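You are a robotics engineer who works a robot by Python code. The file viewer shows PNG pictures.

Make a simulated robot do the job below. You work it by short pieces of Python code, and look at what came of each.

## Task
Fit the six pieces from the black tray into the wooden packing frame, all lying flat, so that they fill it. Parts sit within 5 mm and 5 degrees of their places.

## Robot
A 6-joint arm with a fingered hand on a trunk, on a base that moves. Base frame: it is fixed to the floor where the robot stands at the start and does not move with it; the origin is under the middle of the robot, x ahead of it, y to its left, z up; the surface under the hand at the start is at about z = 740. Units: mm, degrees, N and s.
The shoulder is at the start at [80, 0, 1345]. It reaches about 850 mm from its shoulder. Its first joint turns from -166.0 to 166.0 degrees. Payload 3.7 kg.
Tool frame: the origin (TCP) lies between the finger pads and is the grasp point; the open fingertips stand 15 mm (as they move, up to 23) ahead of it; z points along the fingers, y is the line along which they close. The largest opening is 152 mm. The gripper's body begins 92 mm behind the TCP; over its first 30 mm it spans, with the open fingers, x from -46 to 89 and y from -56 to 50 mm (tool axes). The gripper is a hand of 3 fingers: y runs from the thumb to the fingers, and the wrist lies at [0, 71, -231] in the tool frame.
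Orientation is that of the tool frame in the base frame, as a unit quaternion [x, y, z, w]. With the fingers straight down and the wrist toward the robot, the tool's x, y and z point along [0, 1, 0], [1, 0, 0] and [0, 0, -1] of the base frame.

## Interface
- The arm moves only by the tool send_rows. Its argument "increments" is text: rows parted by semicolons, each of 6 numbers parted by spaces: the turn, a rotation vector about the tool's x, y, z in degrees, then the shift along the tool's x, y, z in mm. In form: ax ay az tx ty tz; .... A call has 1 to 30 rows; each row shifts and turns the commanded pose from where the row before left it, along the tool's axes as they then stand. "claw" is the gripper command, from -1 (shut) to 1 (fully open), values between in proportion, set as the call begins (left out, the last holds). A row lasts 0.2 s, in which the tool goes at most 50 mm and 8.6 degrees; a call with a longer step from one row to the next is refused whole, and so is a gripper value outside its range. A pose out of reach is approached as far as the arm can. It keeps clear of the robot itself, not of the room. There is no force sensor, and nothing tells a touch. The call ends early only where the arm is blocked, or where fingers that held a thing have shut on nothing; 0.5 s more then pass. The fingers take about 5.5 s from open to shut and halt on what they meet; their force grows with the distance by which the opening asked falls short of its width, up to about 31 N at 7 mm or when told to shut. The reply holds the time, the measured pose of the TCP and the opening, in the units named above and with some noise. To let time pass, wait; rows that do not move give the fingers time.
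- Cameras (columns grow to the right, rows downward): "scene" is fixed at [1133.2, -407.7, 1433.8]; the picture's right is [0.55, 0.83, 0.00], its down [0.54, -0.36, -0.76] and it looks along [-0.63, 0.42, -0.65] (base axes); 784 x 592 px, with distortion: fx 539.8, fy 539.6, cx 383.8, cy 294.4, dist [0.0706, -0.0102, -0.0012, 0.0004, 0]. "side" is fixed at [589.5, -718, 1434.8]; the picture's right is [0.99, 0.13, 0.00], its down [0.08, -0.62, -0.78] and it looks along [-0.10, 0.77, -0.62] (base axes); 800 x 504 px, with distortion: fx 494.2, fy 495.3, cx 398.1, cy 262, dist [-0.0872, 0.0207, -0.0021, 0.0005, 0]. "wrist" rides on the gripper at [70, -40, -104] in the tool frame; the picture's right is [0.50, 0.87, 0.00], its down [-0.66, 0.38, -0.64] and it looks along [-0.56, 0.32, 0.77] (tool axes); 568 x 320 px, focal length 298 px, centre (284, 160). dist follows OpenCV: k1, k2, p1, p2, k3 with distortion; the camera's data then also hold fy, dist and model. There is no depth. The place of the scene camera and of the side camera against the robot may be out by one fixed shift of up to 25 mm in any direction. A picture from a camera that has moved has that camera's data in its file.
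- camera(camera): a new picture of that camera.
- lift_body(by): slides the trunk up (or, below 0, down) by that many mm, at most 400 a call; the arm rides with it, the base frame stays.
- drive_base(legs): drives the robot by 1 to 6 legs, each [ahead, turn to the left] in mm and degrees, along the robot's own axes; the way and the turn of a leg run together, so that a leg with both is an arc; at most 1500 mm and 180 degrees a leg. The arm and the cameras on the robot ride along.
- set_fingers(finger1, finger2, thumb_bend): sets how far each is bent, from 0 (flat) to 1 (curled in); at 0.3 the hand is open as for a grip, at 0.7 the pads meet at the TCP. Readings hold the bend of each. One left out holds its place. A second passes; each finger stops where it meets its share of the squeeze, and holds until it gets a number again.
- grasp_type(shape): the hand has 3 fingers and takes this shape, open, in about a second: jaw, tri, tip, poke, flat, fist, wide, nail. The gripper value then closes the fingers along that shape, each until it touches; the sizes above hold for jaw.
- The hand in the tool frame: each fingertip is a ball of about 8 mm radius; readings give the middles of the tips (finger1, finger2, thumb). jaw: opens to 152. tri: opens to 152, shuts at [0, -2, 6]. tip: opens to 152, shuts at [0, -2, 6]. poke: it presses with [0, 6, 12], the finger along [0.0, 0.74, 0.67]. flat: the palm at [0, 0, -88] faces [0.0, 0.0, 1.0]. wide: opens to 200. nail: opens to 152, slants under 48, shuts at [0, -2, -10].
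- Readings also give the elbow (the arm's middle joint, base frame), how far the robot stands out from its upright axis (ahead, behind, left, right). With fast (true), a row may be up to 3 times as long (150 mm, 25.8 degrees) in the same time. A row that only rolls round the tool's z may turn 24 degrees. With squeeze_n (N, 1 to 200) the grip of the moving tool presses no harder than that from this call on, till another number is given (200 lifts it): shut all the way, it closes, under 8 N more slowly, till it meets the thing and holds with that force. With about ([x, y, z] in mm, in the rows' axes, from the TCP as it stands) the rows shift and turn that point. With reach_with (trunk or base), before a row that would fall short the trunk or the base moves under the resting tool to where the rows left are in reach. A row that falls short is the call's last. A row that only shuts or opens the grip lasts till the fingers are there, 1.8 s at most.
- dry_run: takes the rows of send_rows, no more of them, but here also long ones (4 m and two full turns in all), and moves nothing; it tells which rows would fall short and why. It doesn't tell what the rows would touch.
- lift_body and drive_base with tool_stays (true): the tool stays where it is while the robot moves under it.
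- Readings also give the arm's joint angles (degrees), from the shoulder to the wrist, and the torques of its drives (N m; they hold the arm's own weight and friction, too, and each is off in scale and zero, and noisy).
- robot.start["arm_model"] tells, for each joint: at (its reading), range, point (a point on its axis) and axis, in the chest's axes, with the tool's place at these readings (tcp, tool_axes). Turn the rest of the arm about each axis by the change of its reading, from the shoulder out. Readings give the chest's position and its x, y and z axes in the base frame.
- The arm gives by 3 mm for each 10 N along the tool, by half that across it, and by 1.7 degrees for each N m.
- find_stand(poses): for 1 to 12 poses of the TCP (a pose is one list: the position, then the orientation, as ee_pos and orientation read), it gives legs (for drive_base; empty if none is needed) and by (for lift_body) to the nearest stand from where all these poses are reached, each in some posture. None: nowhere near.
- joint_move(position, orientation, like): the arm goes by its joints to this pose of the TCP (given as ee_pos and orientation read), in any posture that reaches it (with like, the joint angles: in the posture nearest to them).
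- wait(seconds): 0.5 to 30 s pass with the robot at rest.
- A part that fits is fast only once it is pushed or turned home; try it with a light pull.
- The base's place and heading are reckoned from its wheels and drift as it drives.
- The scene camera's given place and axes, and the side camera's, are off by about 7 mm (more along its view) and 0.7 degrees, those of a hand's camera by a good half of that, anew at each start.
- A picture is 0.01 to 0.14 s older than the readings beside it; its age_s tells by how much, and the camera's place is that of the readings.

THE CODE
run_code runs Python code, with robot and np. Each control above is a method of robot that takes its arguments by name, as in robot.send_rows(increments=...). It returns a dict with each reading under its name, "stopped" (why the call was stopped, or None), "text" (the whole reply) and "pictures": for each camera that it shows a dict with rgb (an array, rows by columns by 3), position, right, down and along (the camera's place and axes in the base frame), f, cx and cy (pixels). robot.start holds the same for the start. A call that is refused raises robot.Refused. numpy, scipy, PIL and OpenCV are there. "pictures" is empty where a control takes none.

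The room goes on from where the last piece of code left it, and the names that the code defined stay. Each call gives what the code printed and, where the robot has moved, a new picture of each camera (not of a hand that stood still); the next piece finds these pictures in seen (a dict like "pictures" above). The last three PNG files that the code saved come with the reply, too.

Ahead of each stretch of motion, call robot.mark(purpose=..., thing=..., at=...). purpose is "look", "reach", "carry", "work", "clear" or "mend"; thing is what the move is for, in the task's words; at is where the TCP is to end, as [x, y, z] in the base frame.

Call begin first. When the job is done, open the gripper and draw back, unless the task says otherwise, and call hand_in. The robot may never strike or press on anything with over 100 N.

Request:
begin()

```text
The code runs in /workdir/runs/start0.
t: 0.0
ee_pos: [467.5, 374.8, 979.7]
orientation: [0.707, 0.707, 0.0, 0.0]
gripper_width: 151.8
shape: jaw
bend: [0.3, 0.3, 0.3]
fingertips: [[72.9, 42.7, 6.3], [-72.7, 42.2, 6.2], [0.0, -84.6, 5.8]]
joint angles: [-39.2, 71.5, 0.0, 13.2, 26.6, -115.2, 44.0]
joint torques: [0.77, 18.11, -0.78, 4.74, 0.32, -0.57, 0.14]
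elbow: [337.4, 211.1, 1271.8]
trunk travel left (down, up): [-706.0, 134.0]
robot x, y, heading: [-1.4, -0.4, 0.2]
stands out: [601.0, 268.0, 470.0, 304.0]
chest position: [0.7, 0.8, 1345.5]
chest axes: [[1.0, 0.0, 0.0], [0.0, 1.0, -0.0001], [0.0, 0.0001, 1.0]]
at 0 s; pictures: scene, wrist, side
```

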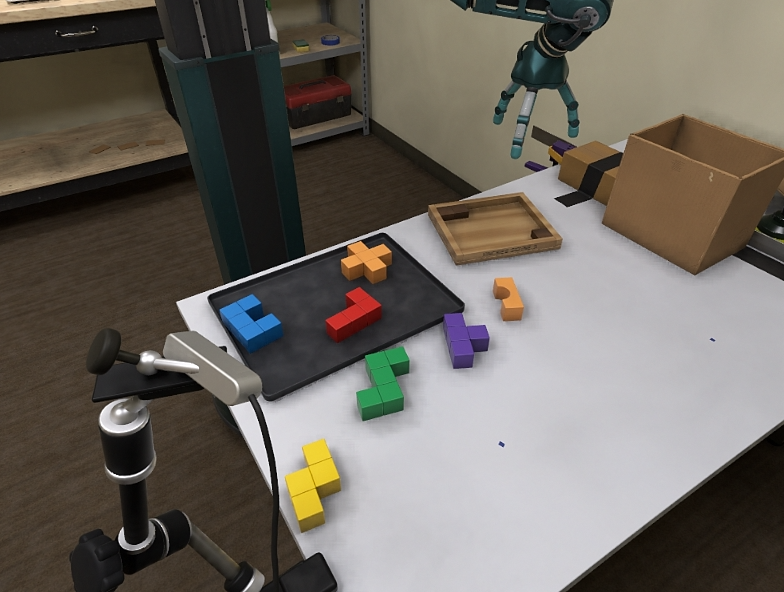

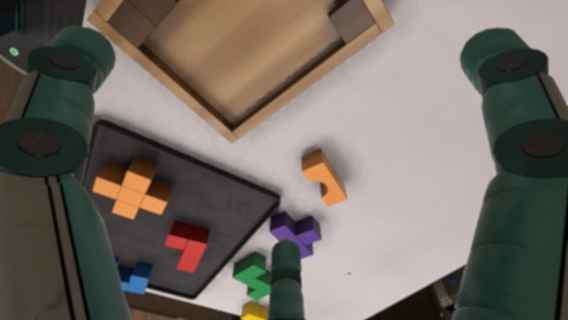

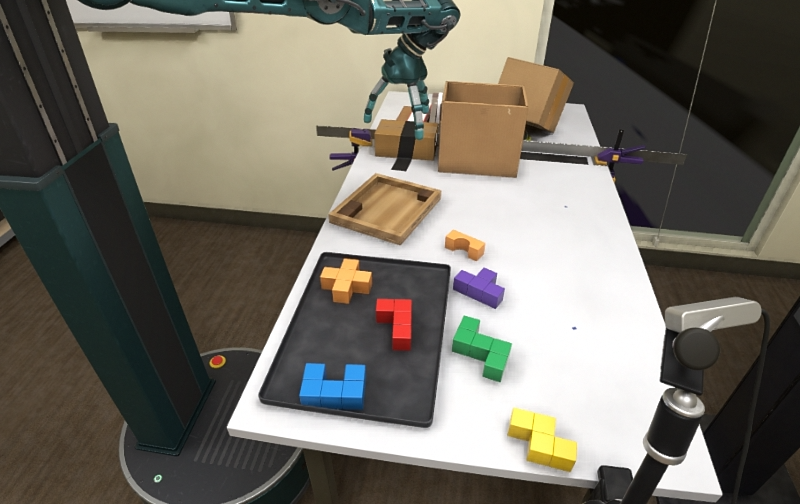

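```python
from PIL import Image
import cv2, json
S=robot.start
print(S.keys())
for k,v in S['pictures'].items():
    print(k,{a:(b if a!='rgb' else b.shape) for a,b in v.items()})
print(S['arm_model'])
P0=S['pictures']
def crop(pic,box,s,name):
    im=Image.fromarray(pic['rgb']).crop(box)
    im=im.resize((im.width*s,im.height*s),Image.BICUBIC); im.save(name)
crop(P0['scene'],(415,180,575,280),8,'a.png')
crop(P0['side'],(315,160,455,255),9,'b.png')
crop(P0['wrist'],(0,0,568,320),3,'c.png')
```

```text
dict_keys(['stopped', 'text', 't', 'ee_pos', 'orientation', 'gripper_width', 'shape', 'bend', 'fingertips', 'joint angles', 'joint torques', 'elbow', 'trunk travel left (down, up)', 'robot x, y, heading', 'stands out', 'chest position', 'chest axes', 'pictures', 'arm_model'])
scene {'position': array([1133.2, -407.7, 1433.8]), 'right': array([0.5547, 0.8321, 0.    ]), 'down': array([ 0.5438, -0.3625, -0.7569]), 'along': array([-0.6298,  0.4198, -0.6536]), 'f': 539.8, 'cx': 383.8, 'cy': 294.4, 'fy': 539.6, 'dist': array([ 0.0706, -0.0102, -0.0012,  0.0004,  0.    ]), 'model': 'radial', 'age_s': 0.068, 'rgb': (592, 784, 3)}
wrist {'position': array([ 428.6,  443.5, 1085.6]), 'right': array([0.8664, 0.4995, 0.0012]), 'down': array([ 0.3814, -0.6629,  0.6443]), 'along': array([ 0.3225, -0.5576, -0.7648]), 'f': 297.7, 'cx': 284.0, 'cy': 160.0, 'age_s': 0.048, 'rgb': (320, 568, 3)}
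side {'position': array([ 589.5, -718. , 1434.8]), 'right': array([0.9921, 0.1256, 0.    ]), 'down': array([ 0.0785, -0.62  , -0.7806]), 'along': array([-0.098 ,  0.7745, -0.625 ]), 'f': 494.2, 'cx': 398.1, 'cy': 262.0, 'fy': 495.3, 'dist': array([-0.0872,  0.0207, -0.0021,  0.0005,  0.    ]), 'model': 'radial', 'age_s': 0.083, 'rgb': (504, 800, 3)}
{'at': [-39.15, 71.52, 0.0, 13.17, 26.64, -115.17, 44.0], 'range': [[-164.0, 164.0], [-66.0, 124.0], [0.0, 0.0], [2.0, 147.0], [-164.0, 164.0], [-115.0, 55.0], [-172.0, 172.0]], 'point': [[80.0, -0.2, 98.3], [80.0, -0.2, 0.1], [155.3, 61.1, -32.4], [339.6, 211.2, -74.9], [401.7, 261.8, -117.5], [539.2, 373.7, -134.0], [494.2, 373.7, -187.6]], 'axis': [[0.0, 0.0001, -1.0], [0.6314, -0.7755, -0.0001], [0.0, 0.0, 0.0], [0.6314, -0.7755, -0.0001], [0.7722, 0.6287, -0.0926], [0.5321, -0.7193, -0.4465], [-0.6427, 0.0002, -0.7661]], 'slides': [False, False, False, False, False, False, False], 'tcp': [468.5, 373.7, -364.6], 'tool_axes': [[0.0001, 1.0, 0.0002], [1.0, -0.0001, 0.0001], [0.0001, 0.0002, -1.0]]}
at 0 s; pictures: a.png, b.png, c.png
```

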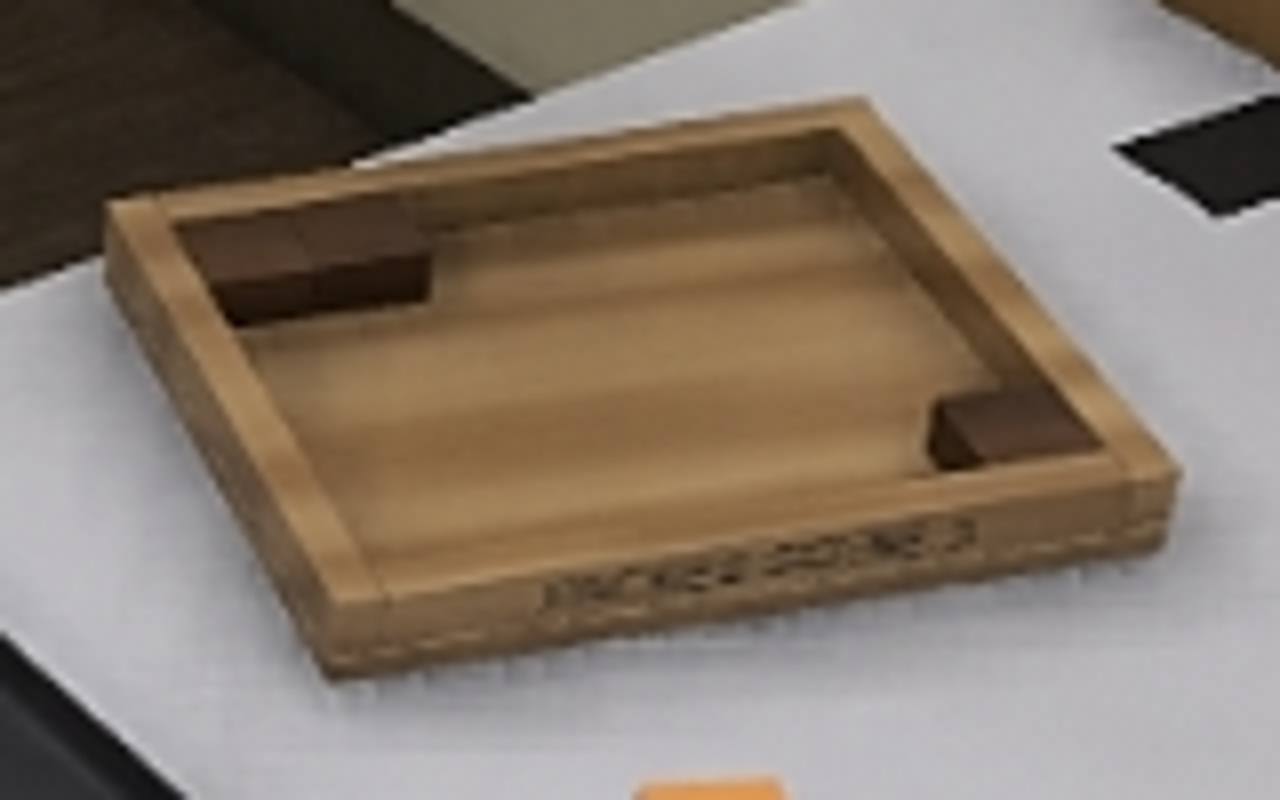

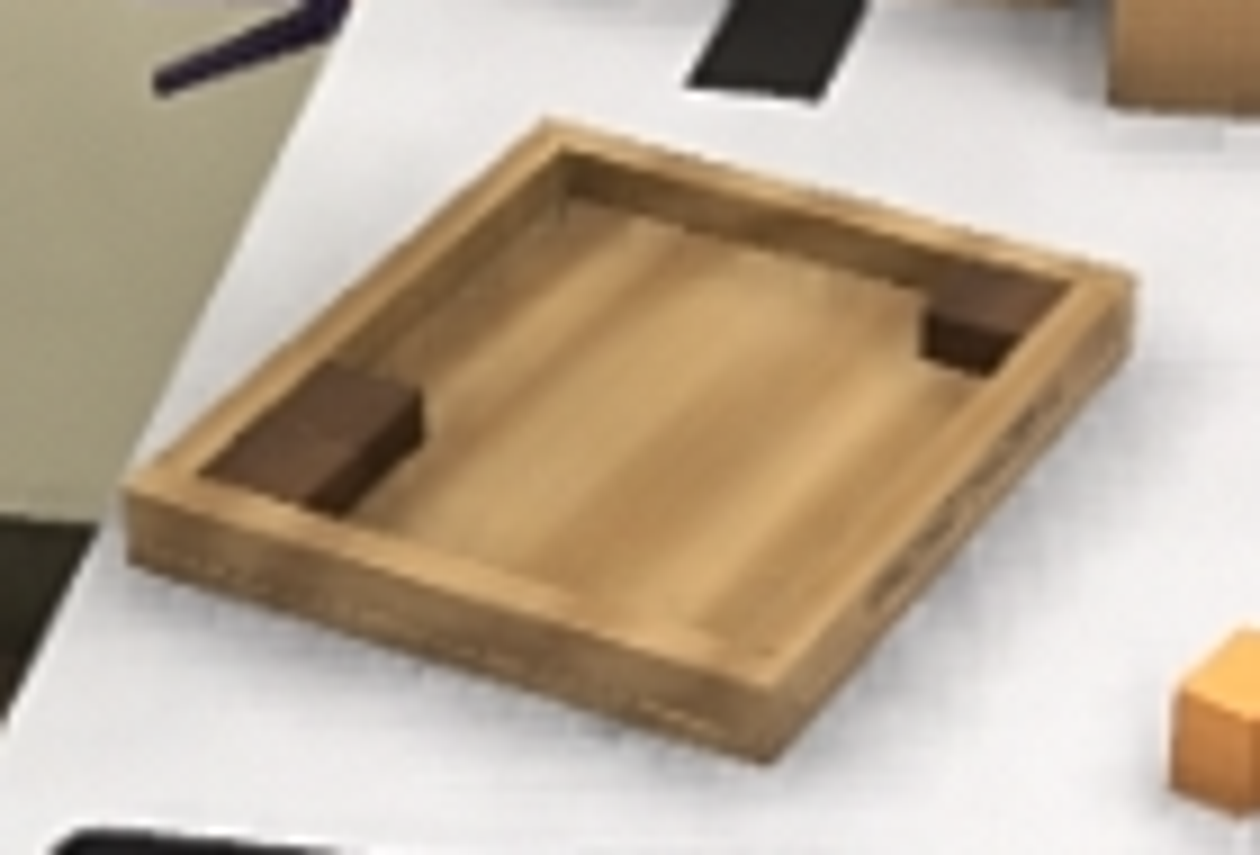

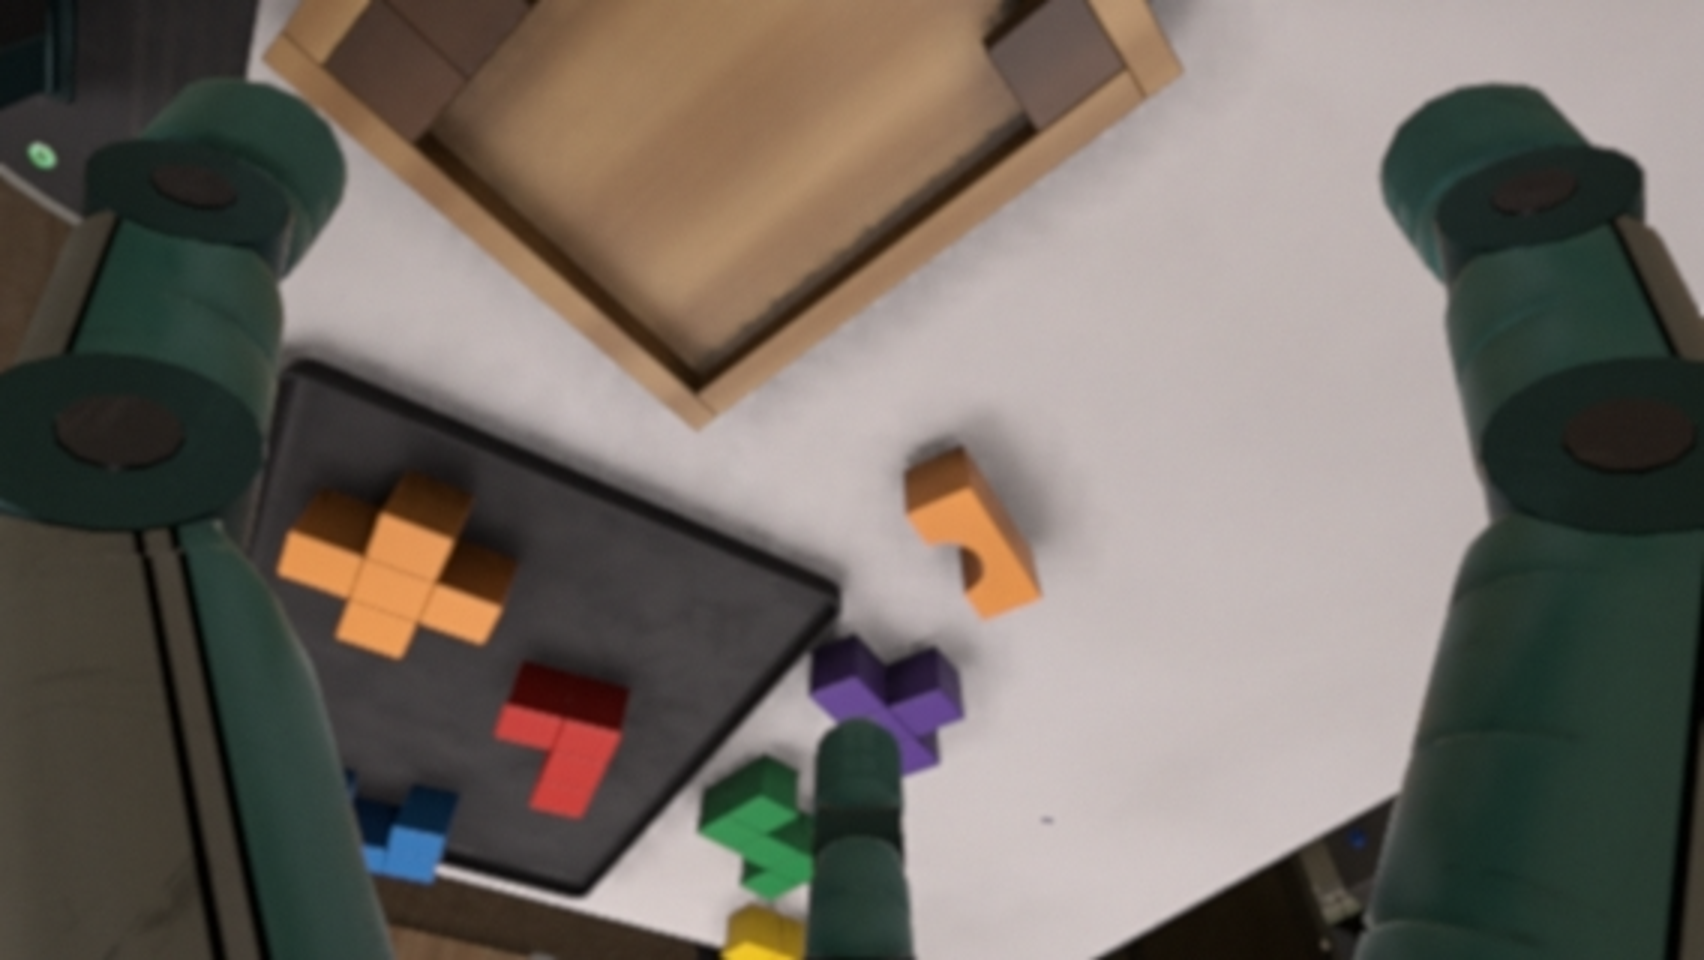

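```python
import time
def grab(cam,n=4):
    ps=[robot.camera(camera=cam) for _ in range(n)]
    p=dict(ps[0]['pictures'][cam])
    p['rgb']=np.mean([q['pictures'][cam]['rgb'].astype(float) for q in ps],0).round().astype(np.uint8)
    for k in ['position','right','down','along']:
        p[k]=np.mean([q['pictures'][cam][k] for q in ps],0)
    p['all']=ps
    return p
t=time.time()
A0={c:grab(c,4) for c in ['scene','side','wrist']}
print(time.time()-t)
print(A0['wrist']['all'][0]['text'])
for q in A0['wrist']['all']: print(q['pictures']['wrist']['position'],q['pictures']['wrist']['along'], q.get('ee_pos'))
crop(A0['scene'],(200,225,540,540),4,'a.png')
crop(A0['side'],(280,220,600,480),5,'b.png')
```

```text
6.9078569412231445
taken
[ 428.6  443.5 1085.6] [ 0.3225 -0.5576 -0.7648] None
[ 428.6  443.5 1085.6] [ 0.3225 -0.5576 -0.7648] None
[ 428.6  443.5 1085.6] [ 0.3225 -0.5576 -0.7648] None
[ 428.6  443.5 1085.6] [ 0.3225 -0.5576 -0.7648] None
at 0 s; pictures: a.png, b.png
```

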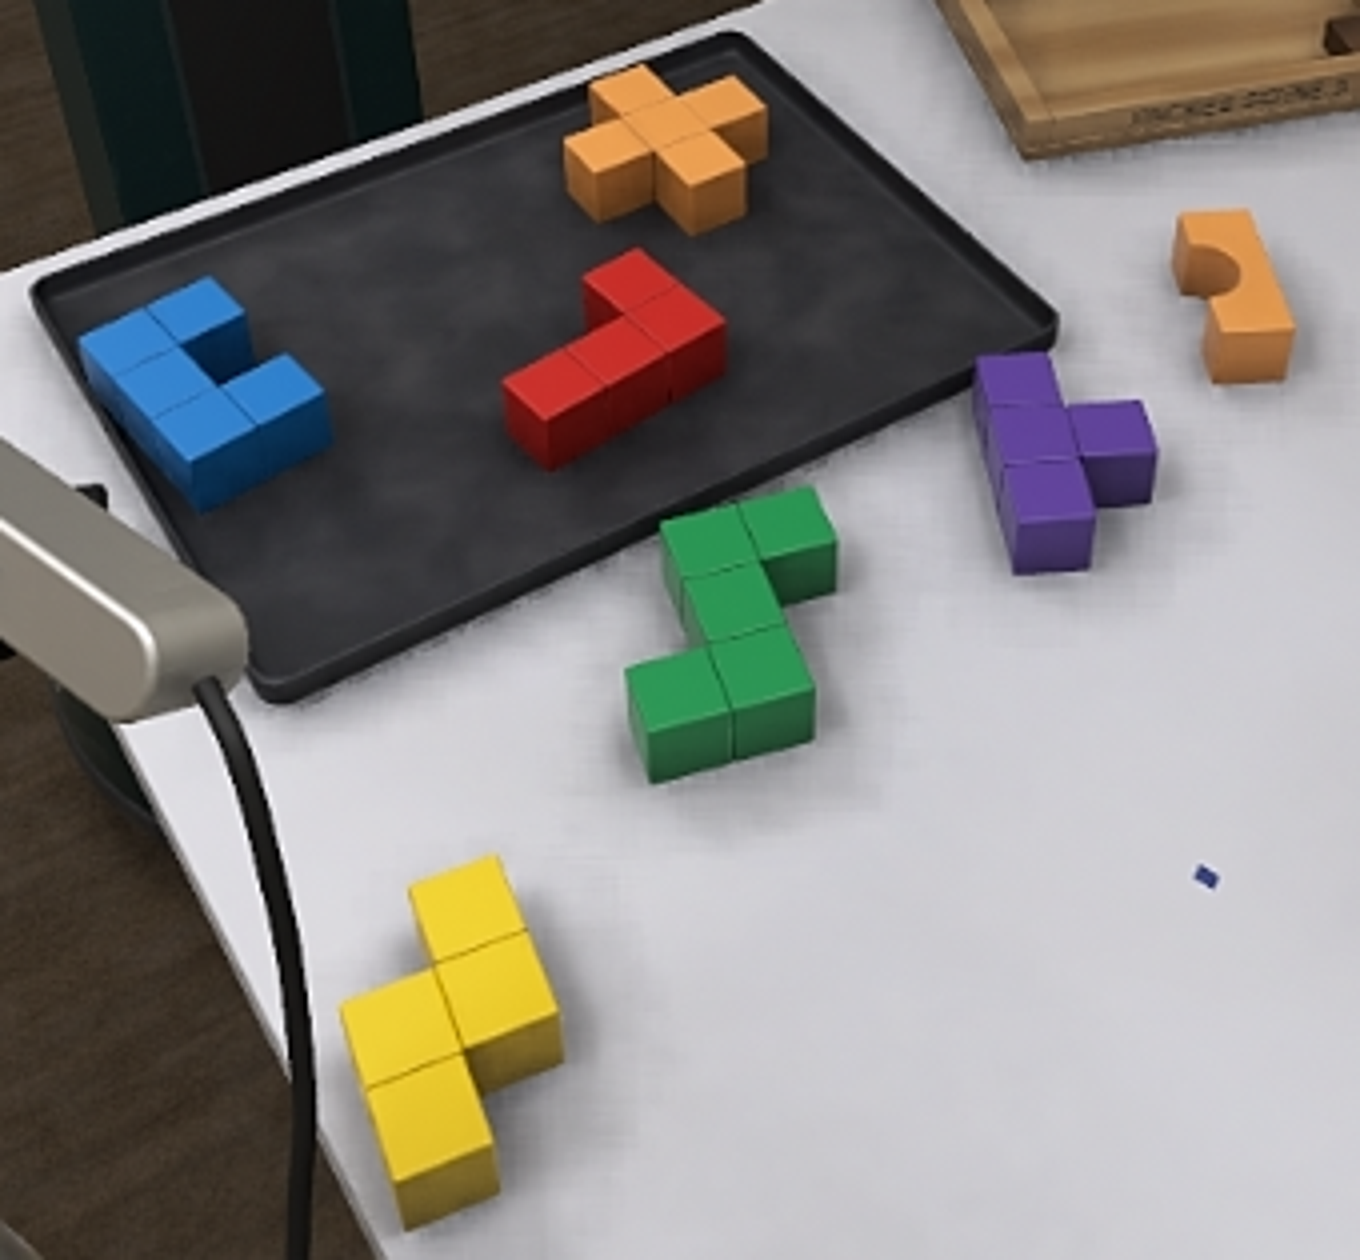

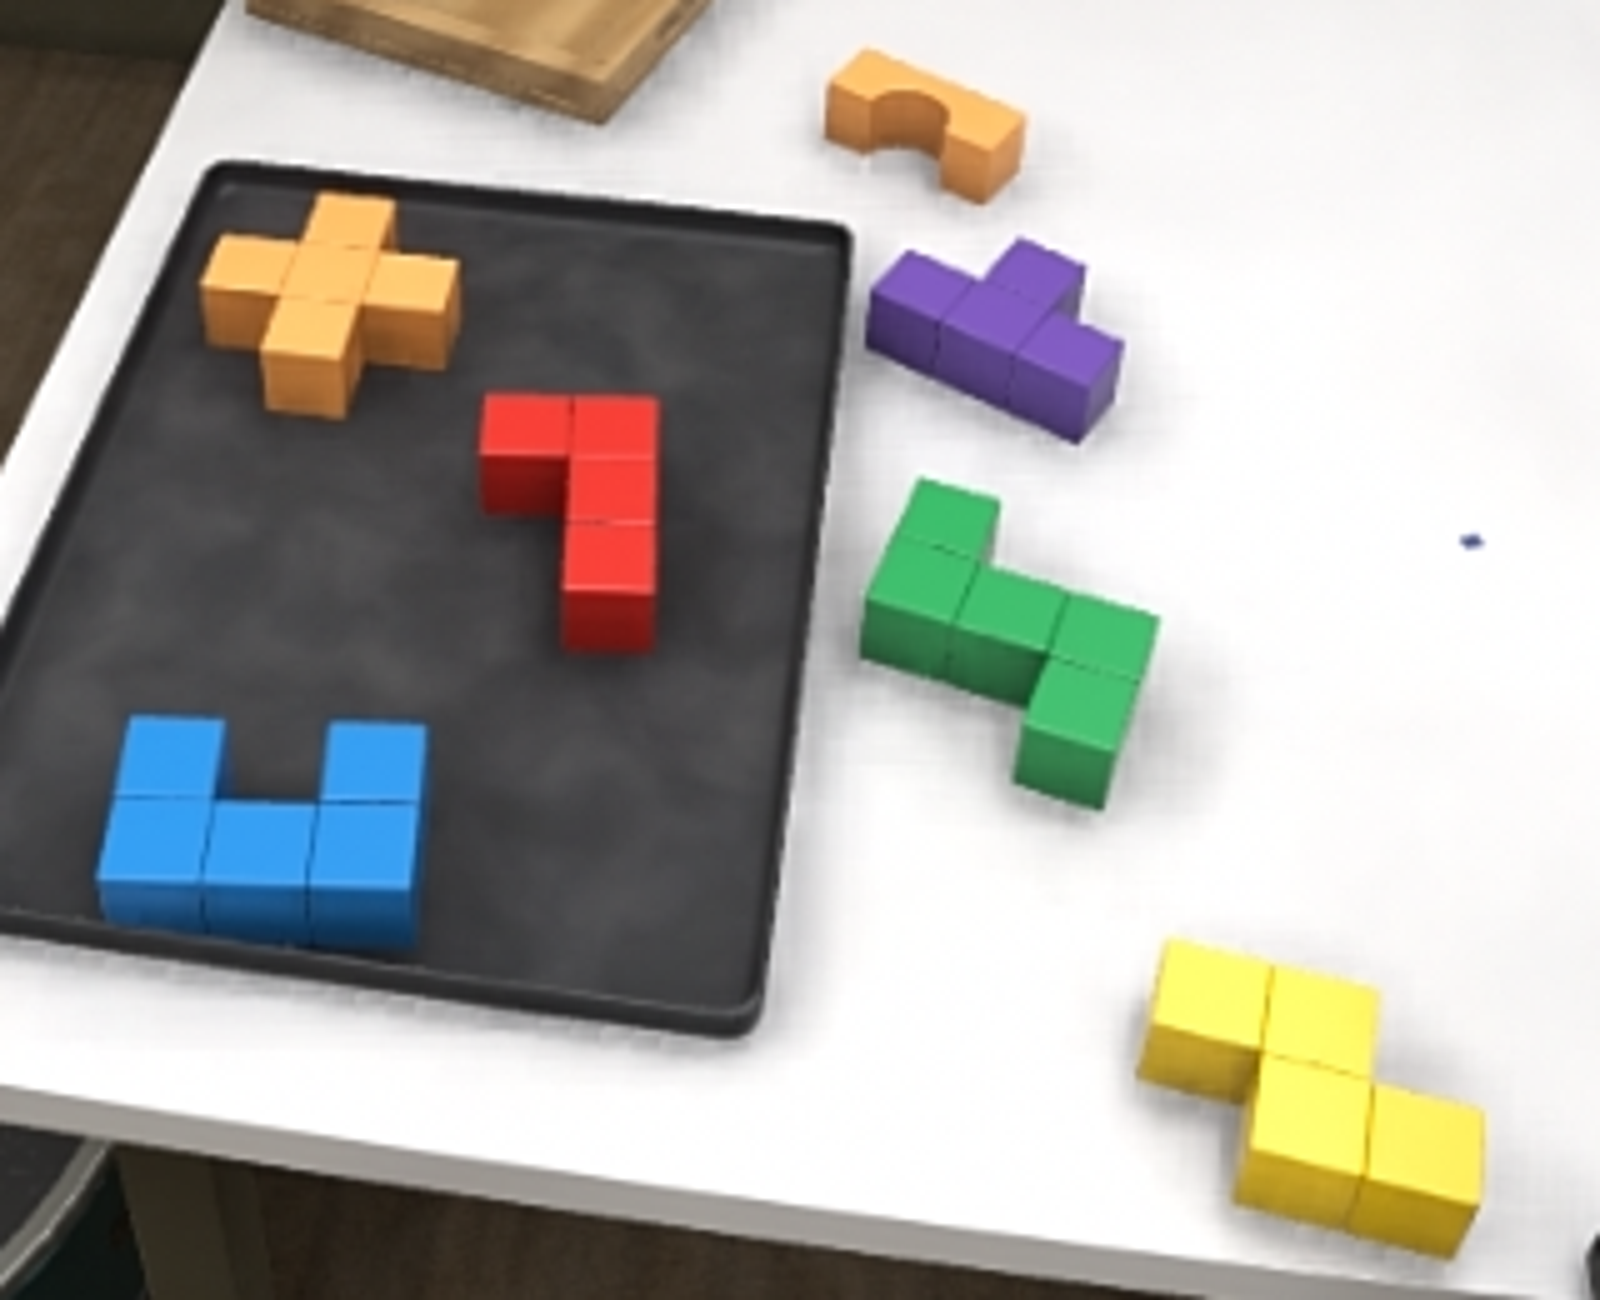

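```python
from scipy.spatial.transform import Rotation as Rot
from scipy.optimize import least_squares
np.set_printoptions(precision=2,suppress=True,linewidth=160)
CELLS={'orange':[(0,0),(1,0),(-1,0),(0,1),(0,-1)],
'red':[(0,0),(-1,0),(0,-1),(0,-2)],
'blue':[(0,0),(-1,0),(1,0),(-1,1),(1,1)],
'purple':[(0,0),(-1,0),(1,0),(0,1)],
'green':[(0,0),(-1,0),(-1,1),(1,0),(1,-1)],
'yellow':[(-1,1),(0,1),(0,0),(1,0)]}
def camof(p,d=None):
    R=np.array([p['right'],p['down'],p['along']]).T
    U,_,Vt=np.linalg.svd(R); R=U@Vt
    C=np.array(p['position'],float)
    if d is not None:
        C=C+R@d[:3]; R=R@Rot.from_rotvec(np.radians(d[3:6])).as_matrix()
    return dict(C=C,R=R,fx=p['f'],fy=p.get('fy',p['f']),cx=p['cx'],cy=p['cy'],dist=np.array(p.get('dist',np.zeros(5))))
def proj(c,X):
    X=np.atleast_2d(X); Y=(X-c['C'])@c['R']
    x=Y[:,0]/Y[:,2]; y=Y[:,1]/Y[:,2]; k1,k2,p1,p2,k3=c['dist']; r=x*x+y*y
    g=1+k1*r+k2*r*r+k3*r**3
    xd=x*g+2*p1*x*y+p2*(r+2*x*x); yd=y*g+p1*(r+2*y*y)+2*p2*x*y
    return np.c_[c['fx']*xd+c['cx'],c['fy']*yd+c['cy']]
def ray(c,uv):
    K=np.array([[c['fx'],0,c['cx']],[0,c['fy'],c['cy']],[0,0,1]])
    n=cv2.undistortPoints(np.array(uv,float).reshape(-1,1,2),K,c['dist']).reshape(-1,2)
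    return np.c_[n,np.ones(len(n))]@c['R'].T
def onz(c,uv,z):
    d=ray(c,uv); return c['C']+d*((z-c['C'][2])/d[:,2])[:,None]
# (lx,ly,top?) -> crop px
M={'side':{'off':(280,220),'s':5,'pts':{
'orange':[(-.5,1.5,1,319,193),(.5,1.5,1,394,198),(1.5,.5,1,459,260),(1.5,-.5,1,446,311),(.5,-1.5,1,345,359),(-.5,-1.5,1,261,350),(-1.5,-.5,1,201,286),(-1.5,.5,1,222,236),(.5,-1.5,0,345,418),(-.5,-1.5,0,265,410)],
'red':[(-1.5,.5,1,486,394),(.5,.5,1,658,397),(-1.5,-.5,1,480,455),(-.5,-2.5,1,563,588),(.5,-2.5,1,656,590),(-.5,-2.5,0,563,650),(.5,-2.5,0,653,652)],
'blue':[(-1.5,1.5,1,131,716),(-.5,1.5,1,225,718),(.5,1.5,1,329,721),(1.5,1.5,1,427,724),(1.5,-.5,1,412,889),(-1.5,-.5,1,98,878)],
'purple':[(-1.5,.5,1,911,250),(-1.5,-.5,1,871,292),(1.5,-.5,1,1085,384),(1.5,.5,1,1124,342),(.5,1.5,1,1087,266),(-.5,1.5,1,1021,237),(1.5,-.5,0,1078,443),(-1.5,-.5,0,867,348)],
'green':[(-1.5,1.5,1,920,478),(-.5,1.5,1,1000,499),(1.5,.5,1,1160,617),(1.5,-1.5,1,1114,751),(.5,-1.5,1,1021,724),(-1.5,-.5,1,864,597),(1.5,-1.5,0,1102,810),(-1.5,-.5,0,861,657)],
'yellow':[(-1.5,1.5,1,1168,938),(.5,1.5,1,1380,988),(1.5,.5,1,1484,1110),(1.5,-.5,1,1480,1207),(-.5,-.5,1,1250,1152),(-1.5,.5,1,1153,1023),(1.5,-.5,0,1456,1259),(-1.5,.5,0,1138,1077)]}},
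'scene':{'off':(200,225),'s':4,'pts':{
'orange':[(-1.5,.5,1,644,64),(-1.5,-.5,1,590,83),(-.5,1.5,1,736,74),(.5,1.5,1,767,106),(1.5,.5,1,746,164),(1.5,-.5,1,690,186),(.5,-1.5,1,593,174),(-.5,-1.5,1,564,140),(1.5,-.5,0,694,235),(.5,-1.5,0,598,222)],
'red':[(-1.5,.5,1,638,248),(-1.5,-.5,1,584,274),(.5,.5,1,725,322),(.5,-2.5,1,545,419),(-.5,-2.5,1,503,380),(.5,-2.5,0,552,470)],
'blue':[(-1.5,1.5,1,210,276),(-.5,1.5,1,245,314),(.5,1.5,1,289,352),(1.5,1.5,1,325,392),(1.5,-.5,1,189,461),(-1.5,-.5,1,79,338),(1.5,-.5,0,201,512)],
'purple':[(-1.5,.5,1,1048,352),(-1.5,-.5,1,976,355),(1.5,-.5,1,1015,517),(1.5,.5,1,1094,513),(.5,1.5,1,1157,449),(-.5,1.5,1,1142,401),(1.5,-.5,0,1013,574),(1.5,.5,0,1089,569)],
'green':[(-1.5,1.5,1,812,486),(-.5,1.5,1,837,539),(1.5,.5,1,815,688),(1.5,-1.5,1,646,729),(.5,-1.5,1,625,669),(-1.5,-.5,1,660,521),(1.5,-1.5,0,651,784),(1.5,.5,0,814,741)],
'yellow':[(-1.5,1.5,1,497,855),(-1.5,.5,1,408,886),(.5,1.5,1,559,1010),(1.5,.5,1,493,1141),(1.5,-.5,1,394,1181),(-.5,-.5,1,340,1002),(1.5,-.5,0,406,1231),(1.5,.5,0,499,1192)]}},
'wrist':{'off':(0,0),'s':3,'pts':{
'orange':[(-1.5,-.5,1,277,574),(-1.5,.5,1,290,533),(-.5,-1.5,1,335,638),(.5,-1.5,1,402,659),(1.5,-.5,1,484,644),(1.5,.5,1,503,606),(.5,1.5,1,456,538),(-.5,1.5,1,380,511)],
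'red':[(-1.5,.5,1,505,706),(-1.5,-.5,1,495,737),(.5,.5,1,621,732),(.5,-2.5,1,583,818),(-.5,-2.5,1,529,808),(.5,.5,0,630,688),(-1.5,.5,0,524,661)],
'blue':[(1.5,-.5,1,433,883),(1.5,1.5,1,446,834)],
'purple':[(.5,1.5,1,964,716),(-1.5,-.5,1,811,695),(1.5,.5,1,938,763)],
'green':[(-1.5,-.5,1,699,829)]}}}
obs=[]
for c,m in M.items():
    for n,L in m['pts'].items():
        for lx,ly,t,X,Y in L: obs.append((c,n,(lx,ly,t),(m['off'][0]+X/m['s'],m['off'][1]+Y/m['s'])))
# frame corners: sx,sy,kind
FM={'side':((315,160),9,[(-1,-1,'ot',123,487),(1,-1,'ot',772,695),(1,1,'ot',1138,277),(-1,1,'ot',547,118),(-1,-1,'it',197,473),(1,1,'it',1072,283),(-1,1,'it',562,151),(1,-1,'ob',770,767),(-1,-1,'ob',129,560)]),
'scene':((415,180),8,[(-1,-1,'ot',106,203),(1,-1,'ot',331,605),(1,1,'ot',1181,470),(-1,1,'ot',863,96),(-1,-1,'it',173,222),(1,1,'it',1107,447),(-1,1,'it',838,127),(1,-1,'ob',332,683),(1,1,'ob',1163,547)]),
'wrist':((0,0),3,[(-1,-1,'ot',264,58),(1,-1,'ot',698,430),(1,1,'ot',1183,70),(-1,-1,'it',326,67),(1,1,'it',1127,66),(1,-1,'it',698,392)])}
for c,(off,s,L) in FM.items():
    for sx,sy,k,X,Y in L: obs.append((c,'frame',(sx,sy,k),(off[0]+X/s,off[1]+Y/s)))
names=list(CELLS)
def R2(a): a=np.radians(a); return np.array([[np.cos(a),-np.sin(a)],[np.sin(a),np.cos(a)]])
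par={'cell':[30],'H':[30],'zt':[740],'ztray':[3],'frame':[400,300,-20],'fdim':[78,93,12,25],'scene':[0]*6,'side':[0]*6,'wrist':[0]*6}
cs=camof(A0['side'])
for n in names:
    L=[o for o in obs if o[0]=='side' and o[1]==n and o[2][2]==1]
    W=onz(cs,[o[3] for o in L],770)[:,:2]; Lc=np.array([o[2][:2] for o in L])
    a=(W-W.mean(0))@[1,1j]; b=(Lc-Lc.mean(0))@[1,1j]; z=(a*b.conj()).sum()/(abs(b)**2).sum()
    o=W.mean(0)@[1,1j]-z*(Lc.mean(0)@[1,1j]); par[n]=[o.real,o.imag,np.degrees(np.angle(z))]; print(n,abs(z),par[n])
def pack(par,keys): return np.concatenate([np.array(par[k],float) for k in keys])
def unpack(x,par,keys):
    q=dict(par);i=0
    for k in keys: n=len(par[k]); q[k]=x[i:i+n]; i+=n
    return q
keys=list(par)
def res(x):
    q=unpack(x,par,keys); cams={c:camof(A0[c],q[c]) for c in A0}; r=[]
    for c,n,l,uv in obs:
        if n=='frame':
            a,b,w,h=q['fdim']; e=w if l[2][0]=='o' else 0
            X=np.r_[q[n][:2]+R2(q[n][2])@[l[0]*(a+e),l[1]*(b+e)],q['zt'][0]+(h if l[2][1]=='t' else 0)]
        else:
            X=np.r_[q[n][:2]+R2(q[n][2])@np.array(l[:2])*q['cell'][0],q['zt'][0]+(q['ztray'][0] if n in('orange','red','blue') else 0)+l[2]*q['H'][0]]
        r+=list((proj(cams[c],X)[0]-uv)/0.4)
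    d1=cams['scene']['C']-A0['scene']['position']; d2=cams['side']['C']-A0['side']['position']
    r+=list((d1-d2)/7)+list((d1+d2)/2/14)+list(q['scene'][3:]/.45)+list(q['side'][3:]/.45)+list(q['wrist'][:3]/2.5)+list(q['wrist'][3:]/.25)+[(q['zt'][0]-740)/5]
    return np.array(r)
sol=least_squares(res,pack(par,keys),loss='soft_l1'); par=unpack(sol.x,par,keys)
sd=unpack(np.sqrt(np.diag(np.linalg.inv(sol.jac.T@sol.jac))),par,keys)
for k in keys: print(k,par[k],'+-',sd[k])
print(np.sqrt(np.mean(sol.fun**2)))
```

```text
orange 34.40583929258141 [np.float64(382.8702725808988), np.float64(50.83921316255481), np.float64(-0.9705324280786516)]
red 33.998750929114934 [np.float64(511.1658103975575), np.float64(-26.233215053403633), np.float64(5.692233047112441)]
blue 34.152650081951116 [np.float64(418.9637969970182), np.float64(-236.55428889487558), np.float64(5.752294046475844)]
purple 33.10514451948886 [np.float64(658.8801535298892), np.float64(58.23201965423056), np.float64(-28.530525480779026)]
green 33.70159898920853 [np.float64(664.239103128669), np.float64(-101.76245201410914), np.float64(-15.7810065754884)]
yellow 33.67375904125218 [np.float64(753.9073170757727), np.float64(-296.80909699095133), np.float64(-10.598216298074648)]
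cell [33.47] +- [0.33]
H [31.71] +- [0.46]
zt [741.83] +- [3.72]
ztray [4.07] +- [0.56]
frame [435.66 350.87 -20.31] +- [2.87 2.73 0.27]
fdim [ 85.27 102.25  14.12  25.71] +- [0.87 1.04 0.28 0.69]
scene [12.56  6.68 -8.58 -0.13 -0.47  0.5 ] +- [ 6.66  5.23 10.72  0.12  0.24  0.19]
side [ 8.98 -7.19  5.61 -0.24  0.07 -0.26] +- [ 6.1   5.16 11.48  0.11  0.22  0.2 ]
wrist [-0.36 -0.28  0.39  0.4   0.21  0.19] +- [2.52 2.41 2.44 0.14 0.24 0.23]
orange [394.82  47.48  -1.2 ] +- [3.31 4.59 0.35]
red [521.71 -28.     5.74] +- [3.6  5.24 0.36]
blue [ 431.33 -235.12    5.92] +- [4.09 6.99 0.39]
purple [667.79  61.4  -28.94] +- [4.02 4.64 0.43]
green [674.17 -97.06 -15.94] +- [4.37 5.92 0.35]
yellow [ 763.69 -289.87  -10.58] +- [5.33 7.67 0.35]
1.069180017003015
at 0 s; pictures: none, as the robot has not moved
```

```python
def rotc(c,k,f=False):
    x,y=c
    if f: x=-x
    for _ in range(k): x,y=-y,x
    return (x,y)
free={(i,j) for i in range(5) for j in range(6)}-{(0,0),(0,1),(4,5)}
def solve(free,left,flip):
    if not left: yield {}; return
    c0=min(free)
    for n in left:
        seen_=set()
        for f in ([False,True] if flip else [False]):
          for k in range(4):
            cc=[rotc(c,k,f) for c in CELLS[n]]; m=min(cc); o=(c0[0]-m[0],c0[1]-m[1])
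            s=frozenset((x+o[0],y+o[1]) for x,y in cc)
            if s in seen_ or not s<=free: continue
            seen_.add(s)
            for r in solve(free-s,[l for l in left if l!=n],flip): yield {**r,n:(o,k,f,s)}
for flip in (False,True):
    sols=list(solve(free,names,flip)); print('flip',flip,len(sols))
    for s in sols:
        print({n:v[:3] for n,v in s.items()})
        for j in range(5,-1,-1): print(' '.join(next((n[0].upper() for n,v in s.items() if (i,j) in v[3]),'#') for i in range(5)))
```

```text
flip False 1
{'yellow': ((4, 2), 1, False), 'orange': ((3, 4), 0, False), 'blue': ((3, 0), 0, False), 'purple': ((1, 5), 2, False), 'green': ((1, 3), 0, False), 'red': ((1, 2), 0, False)}
P P P O #
G P O O O
G G G O Y
R R G Y Y
# R B Y B
# R B B B
flip True 1
{'yellow': ((4, 2), 1, False), 'orange': ((3, 4), 0, False), 'blue': ((3, 0), 0, False), 'purple': ((1, 5), 2, False), 'green': ((1, 3), 0, False), 'red': ((1, 2), 0, False)}
P P P O #
G P O O O
G G G O Y
R R G Y Y
# R B Y B
# R B B B
at 0 s; pictures: none, as the robot has not moved
```

```python
SOL=list(solve(free,names,False))[0]
crop(A0['scene'],(470,0,630,170),6,'a.png')
crop(A0['side'],(345,0,475,150),7,'b.png')
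crop(A0['wrist'],(0,0,568,320),3,'c.png')
```

```text
at 0 s; pictures: a.png, b.png, c.png
```

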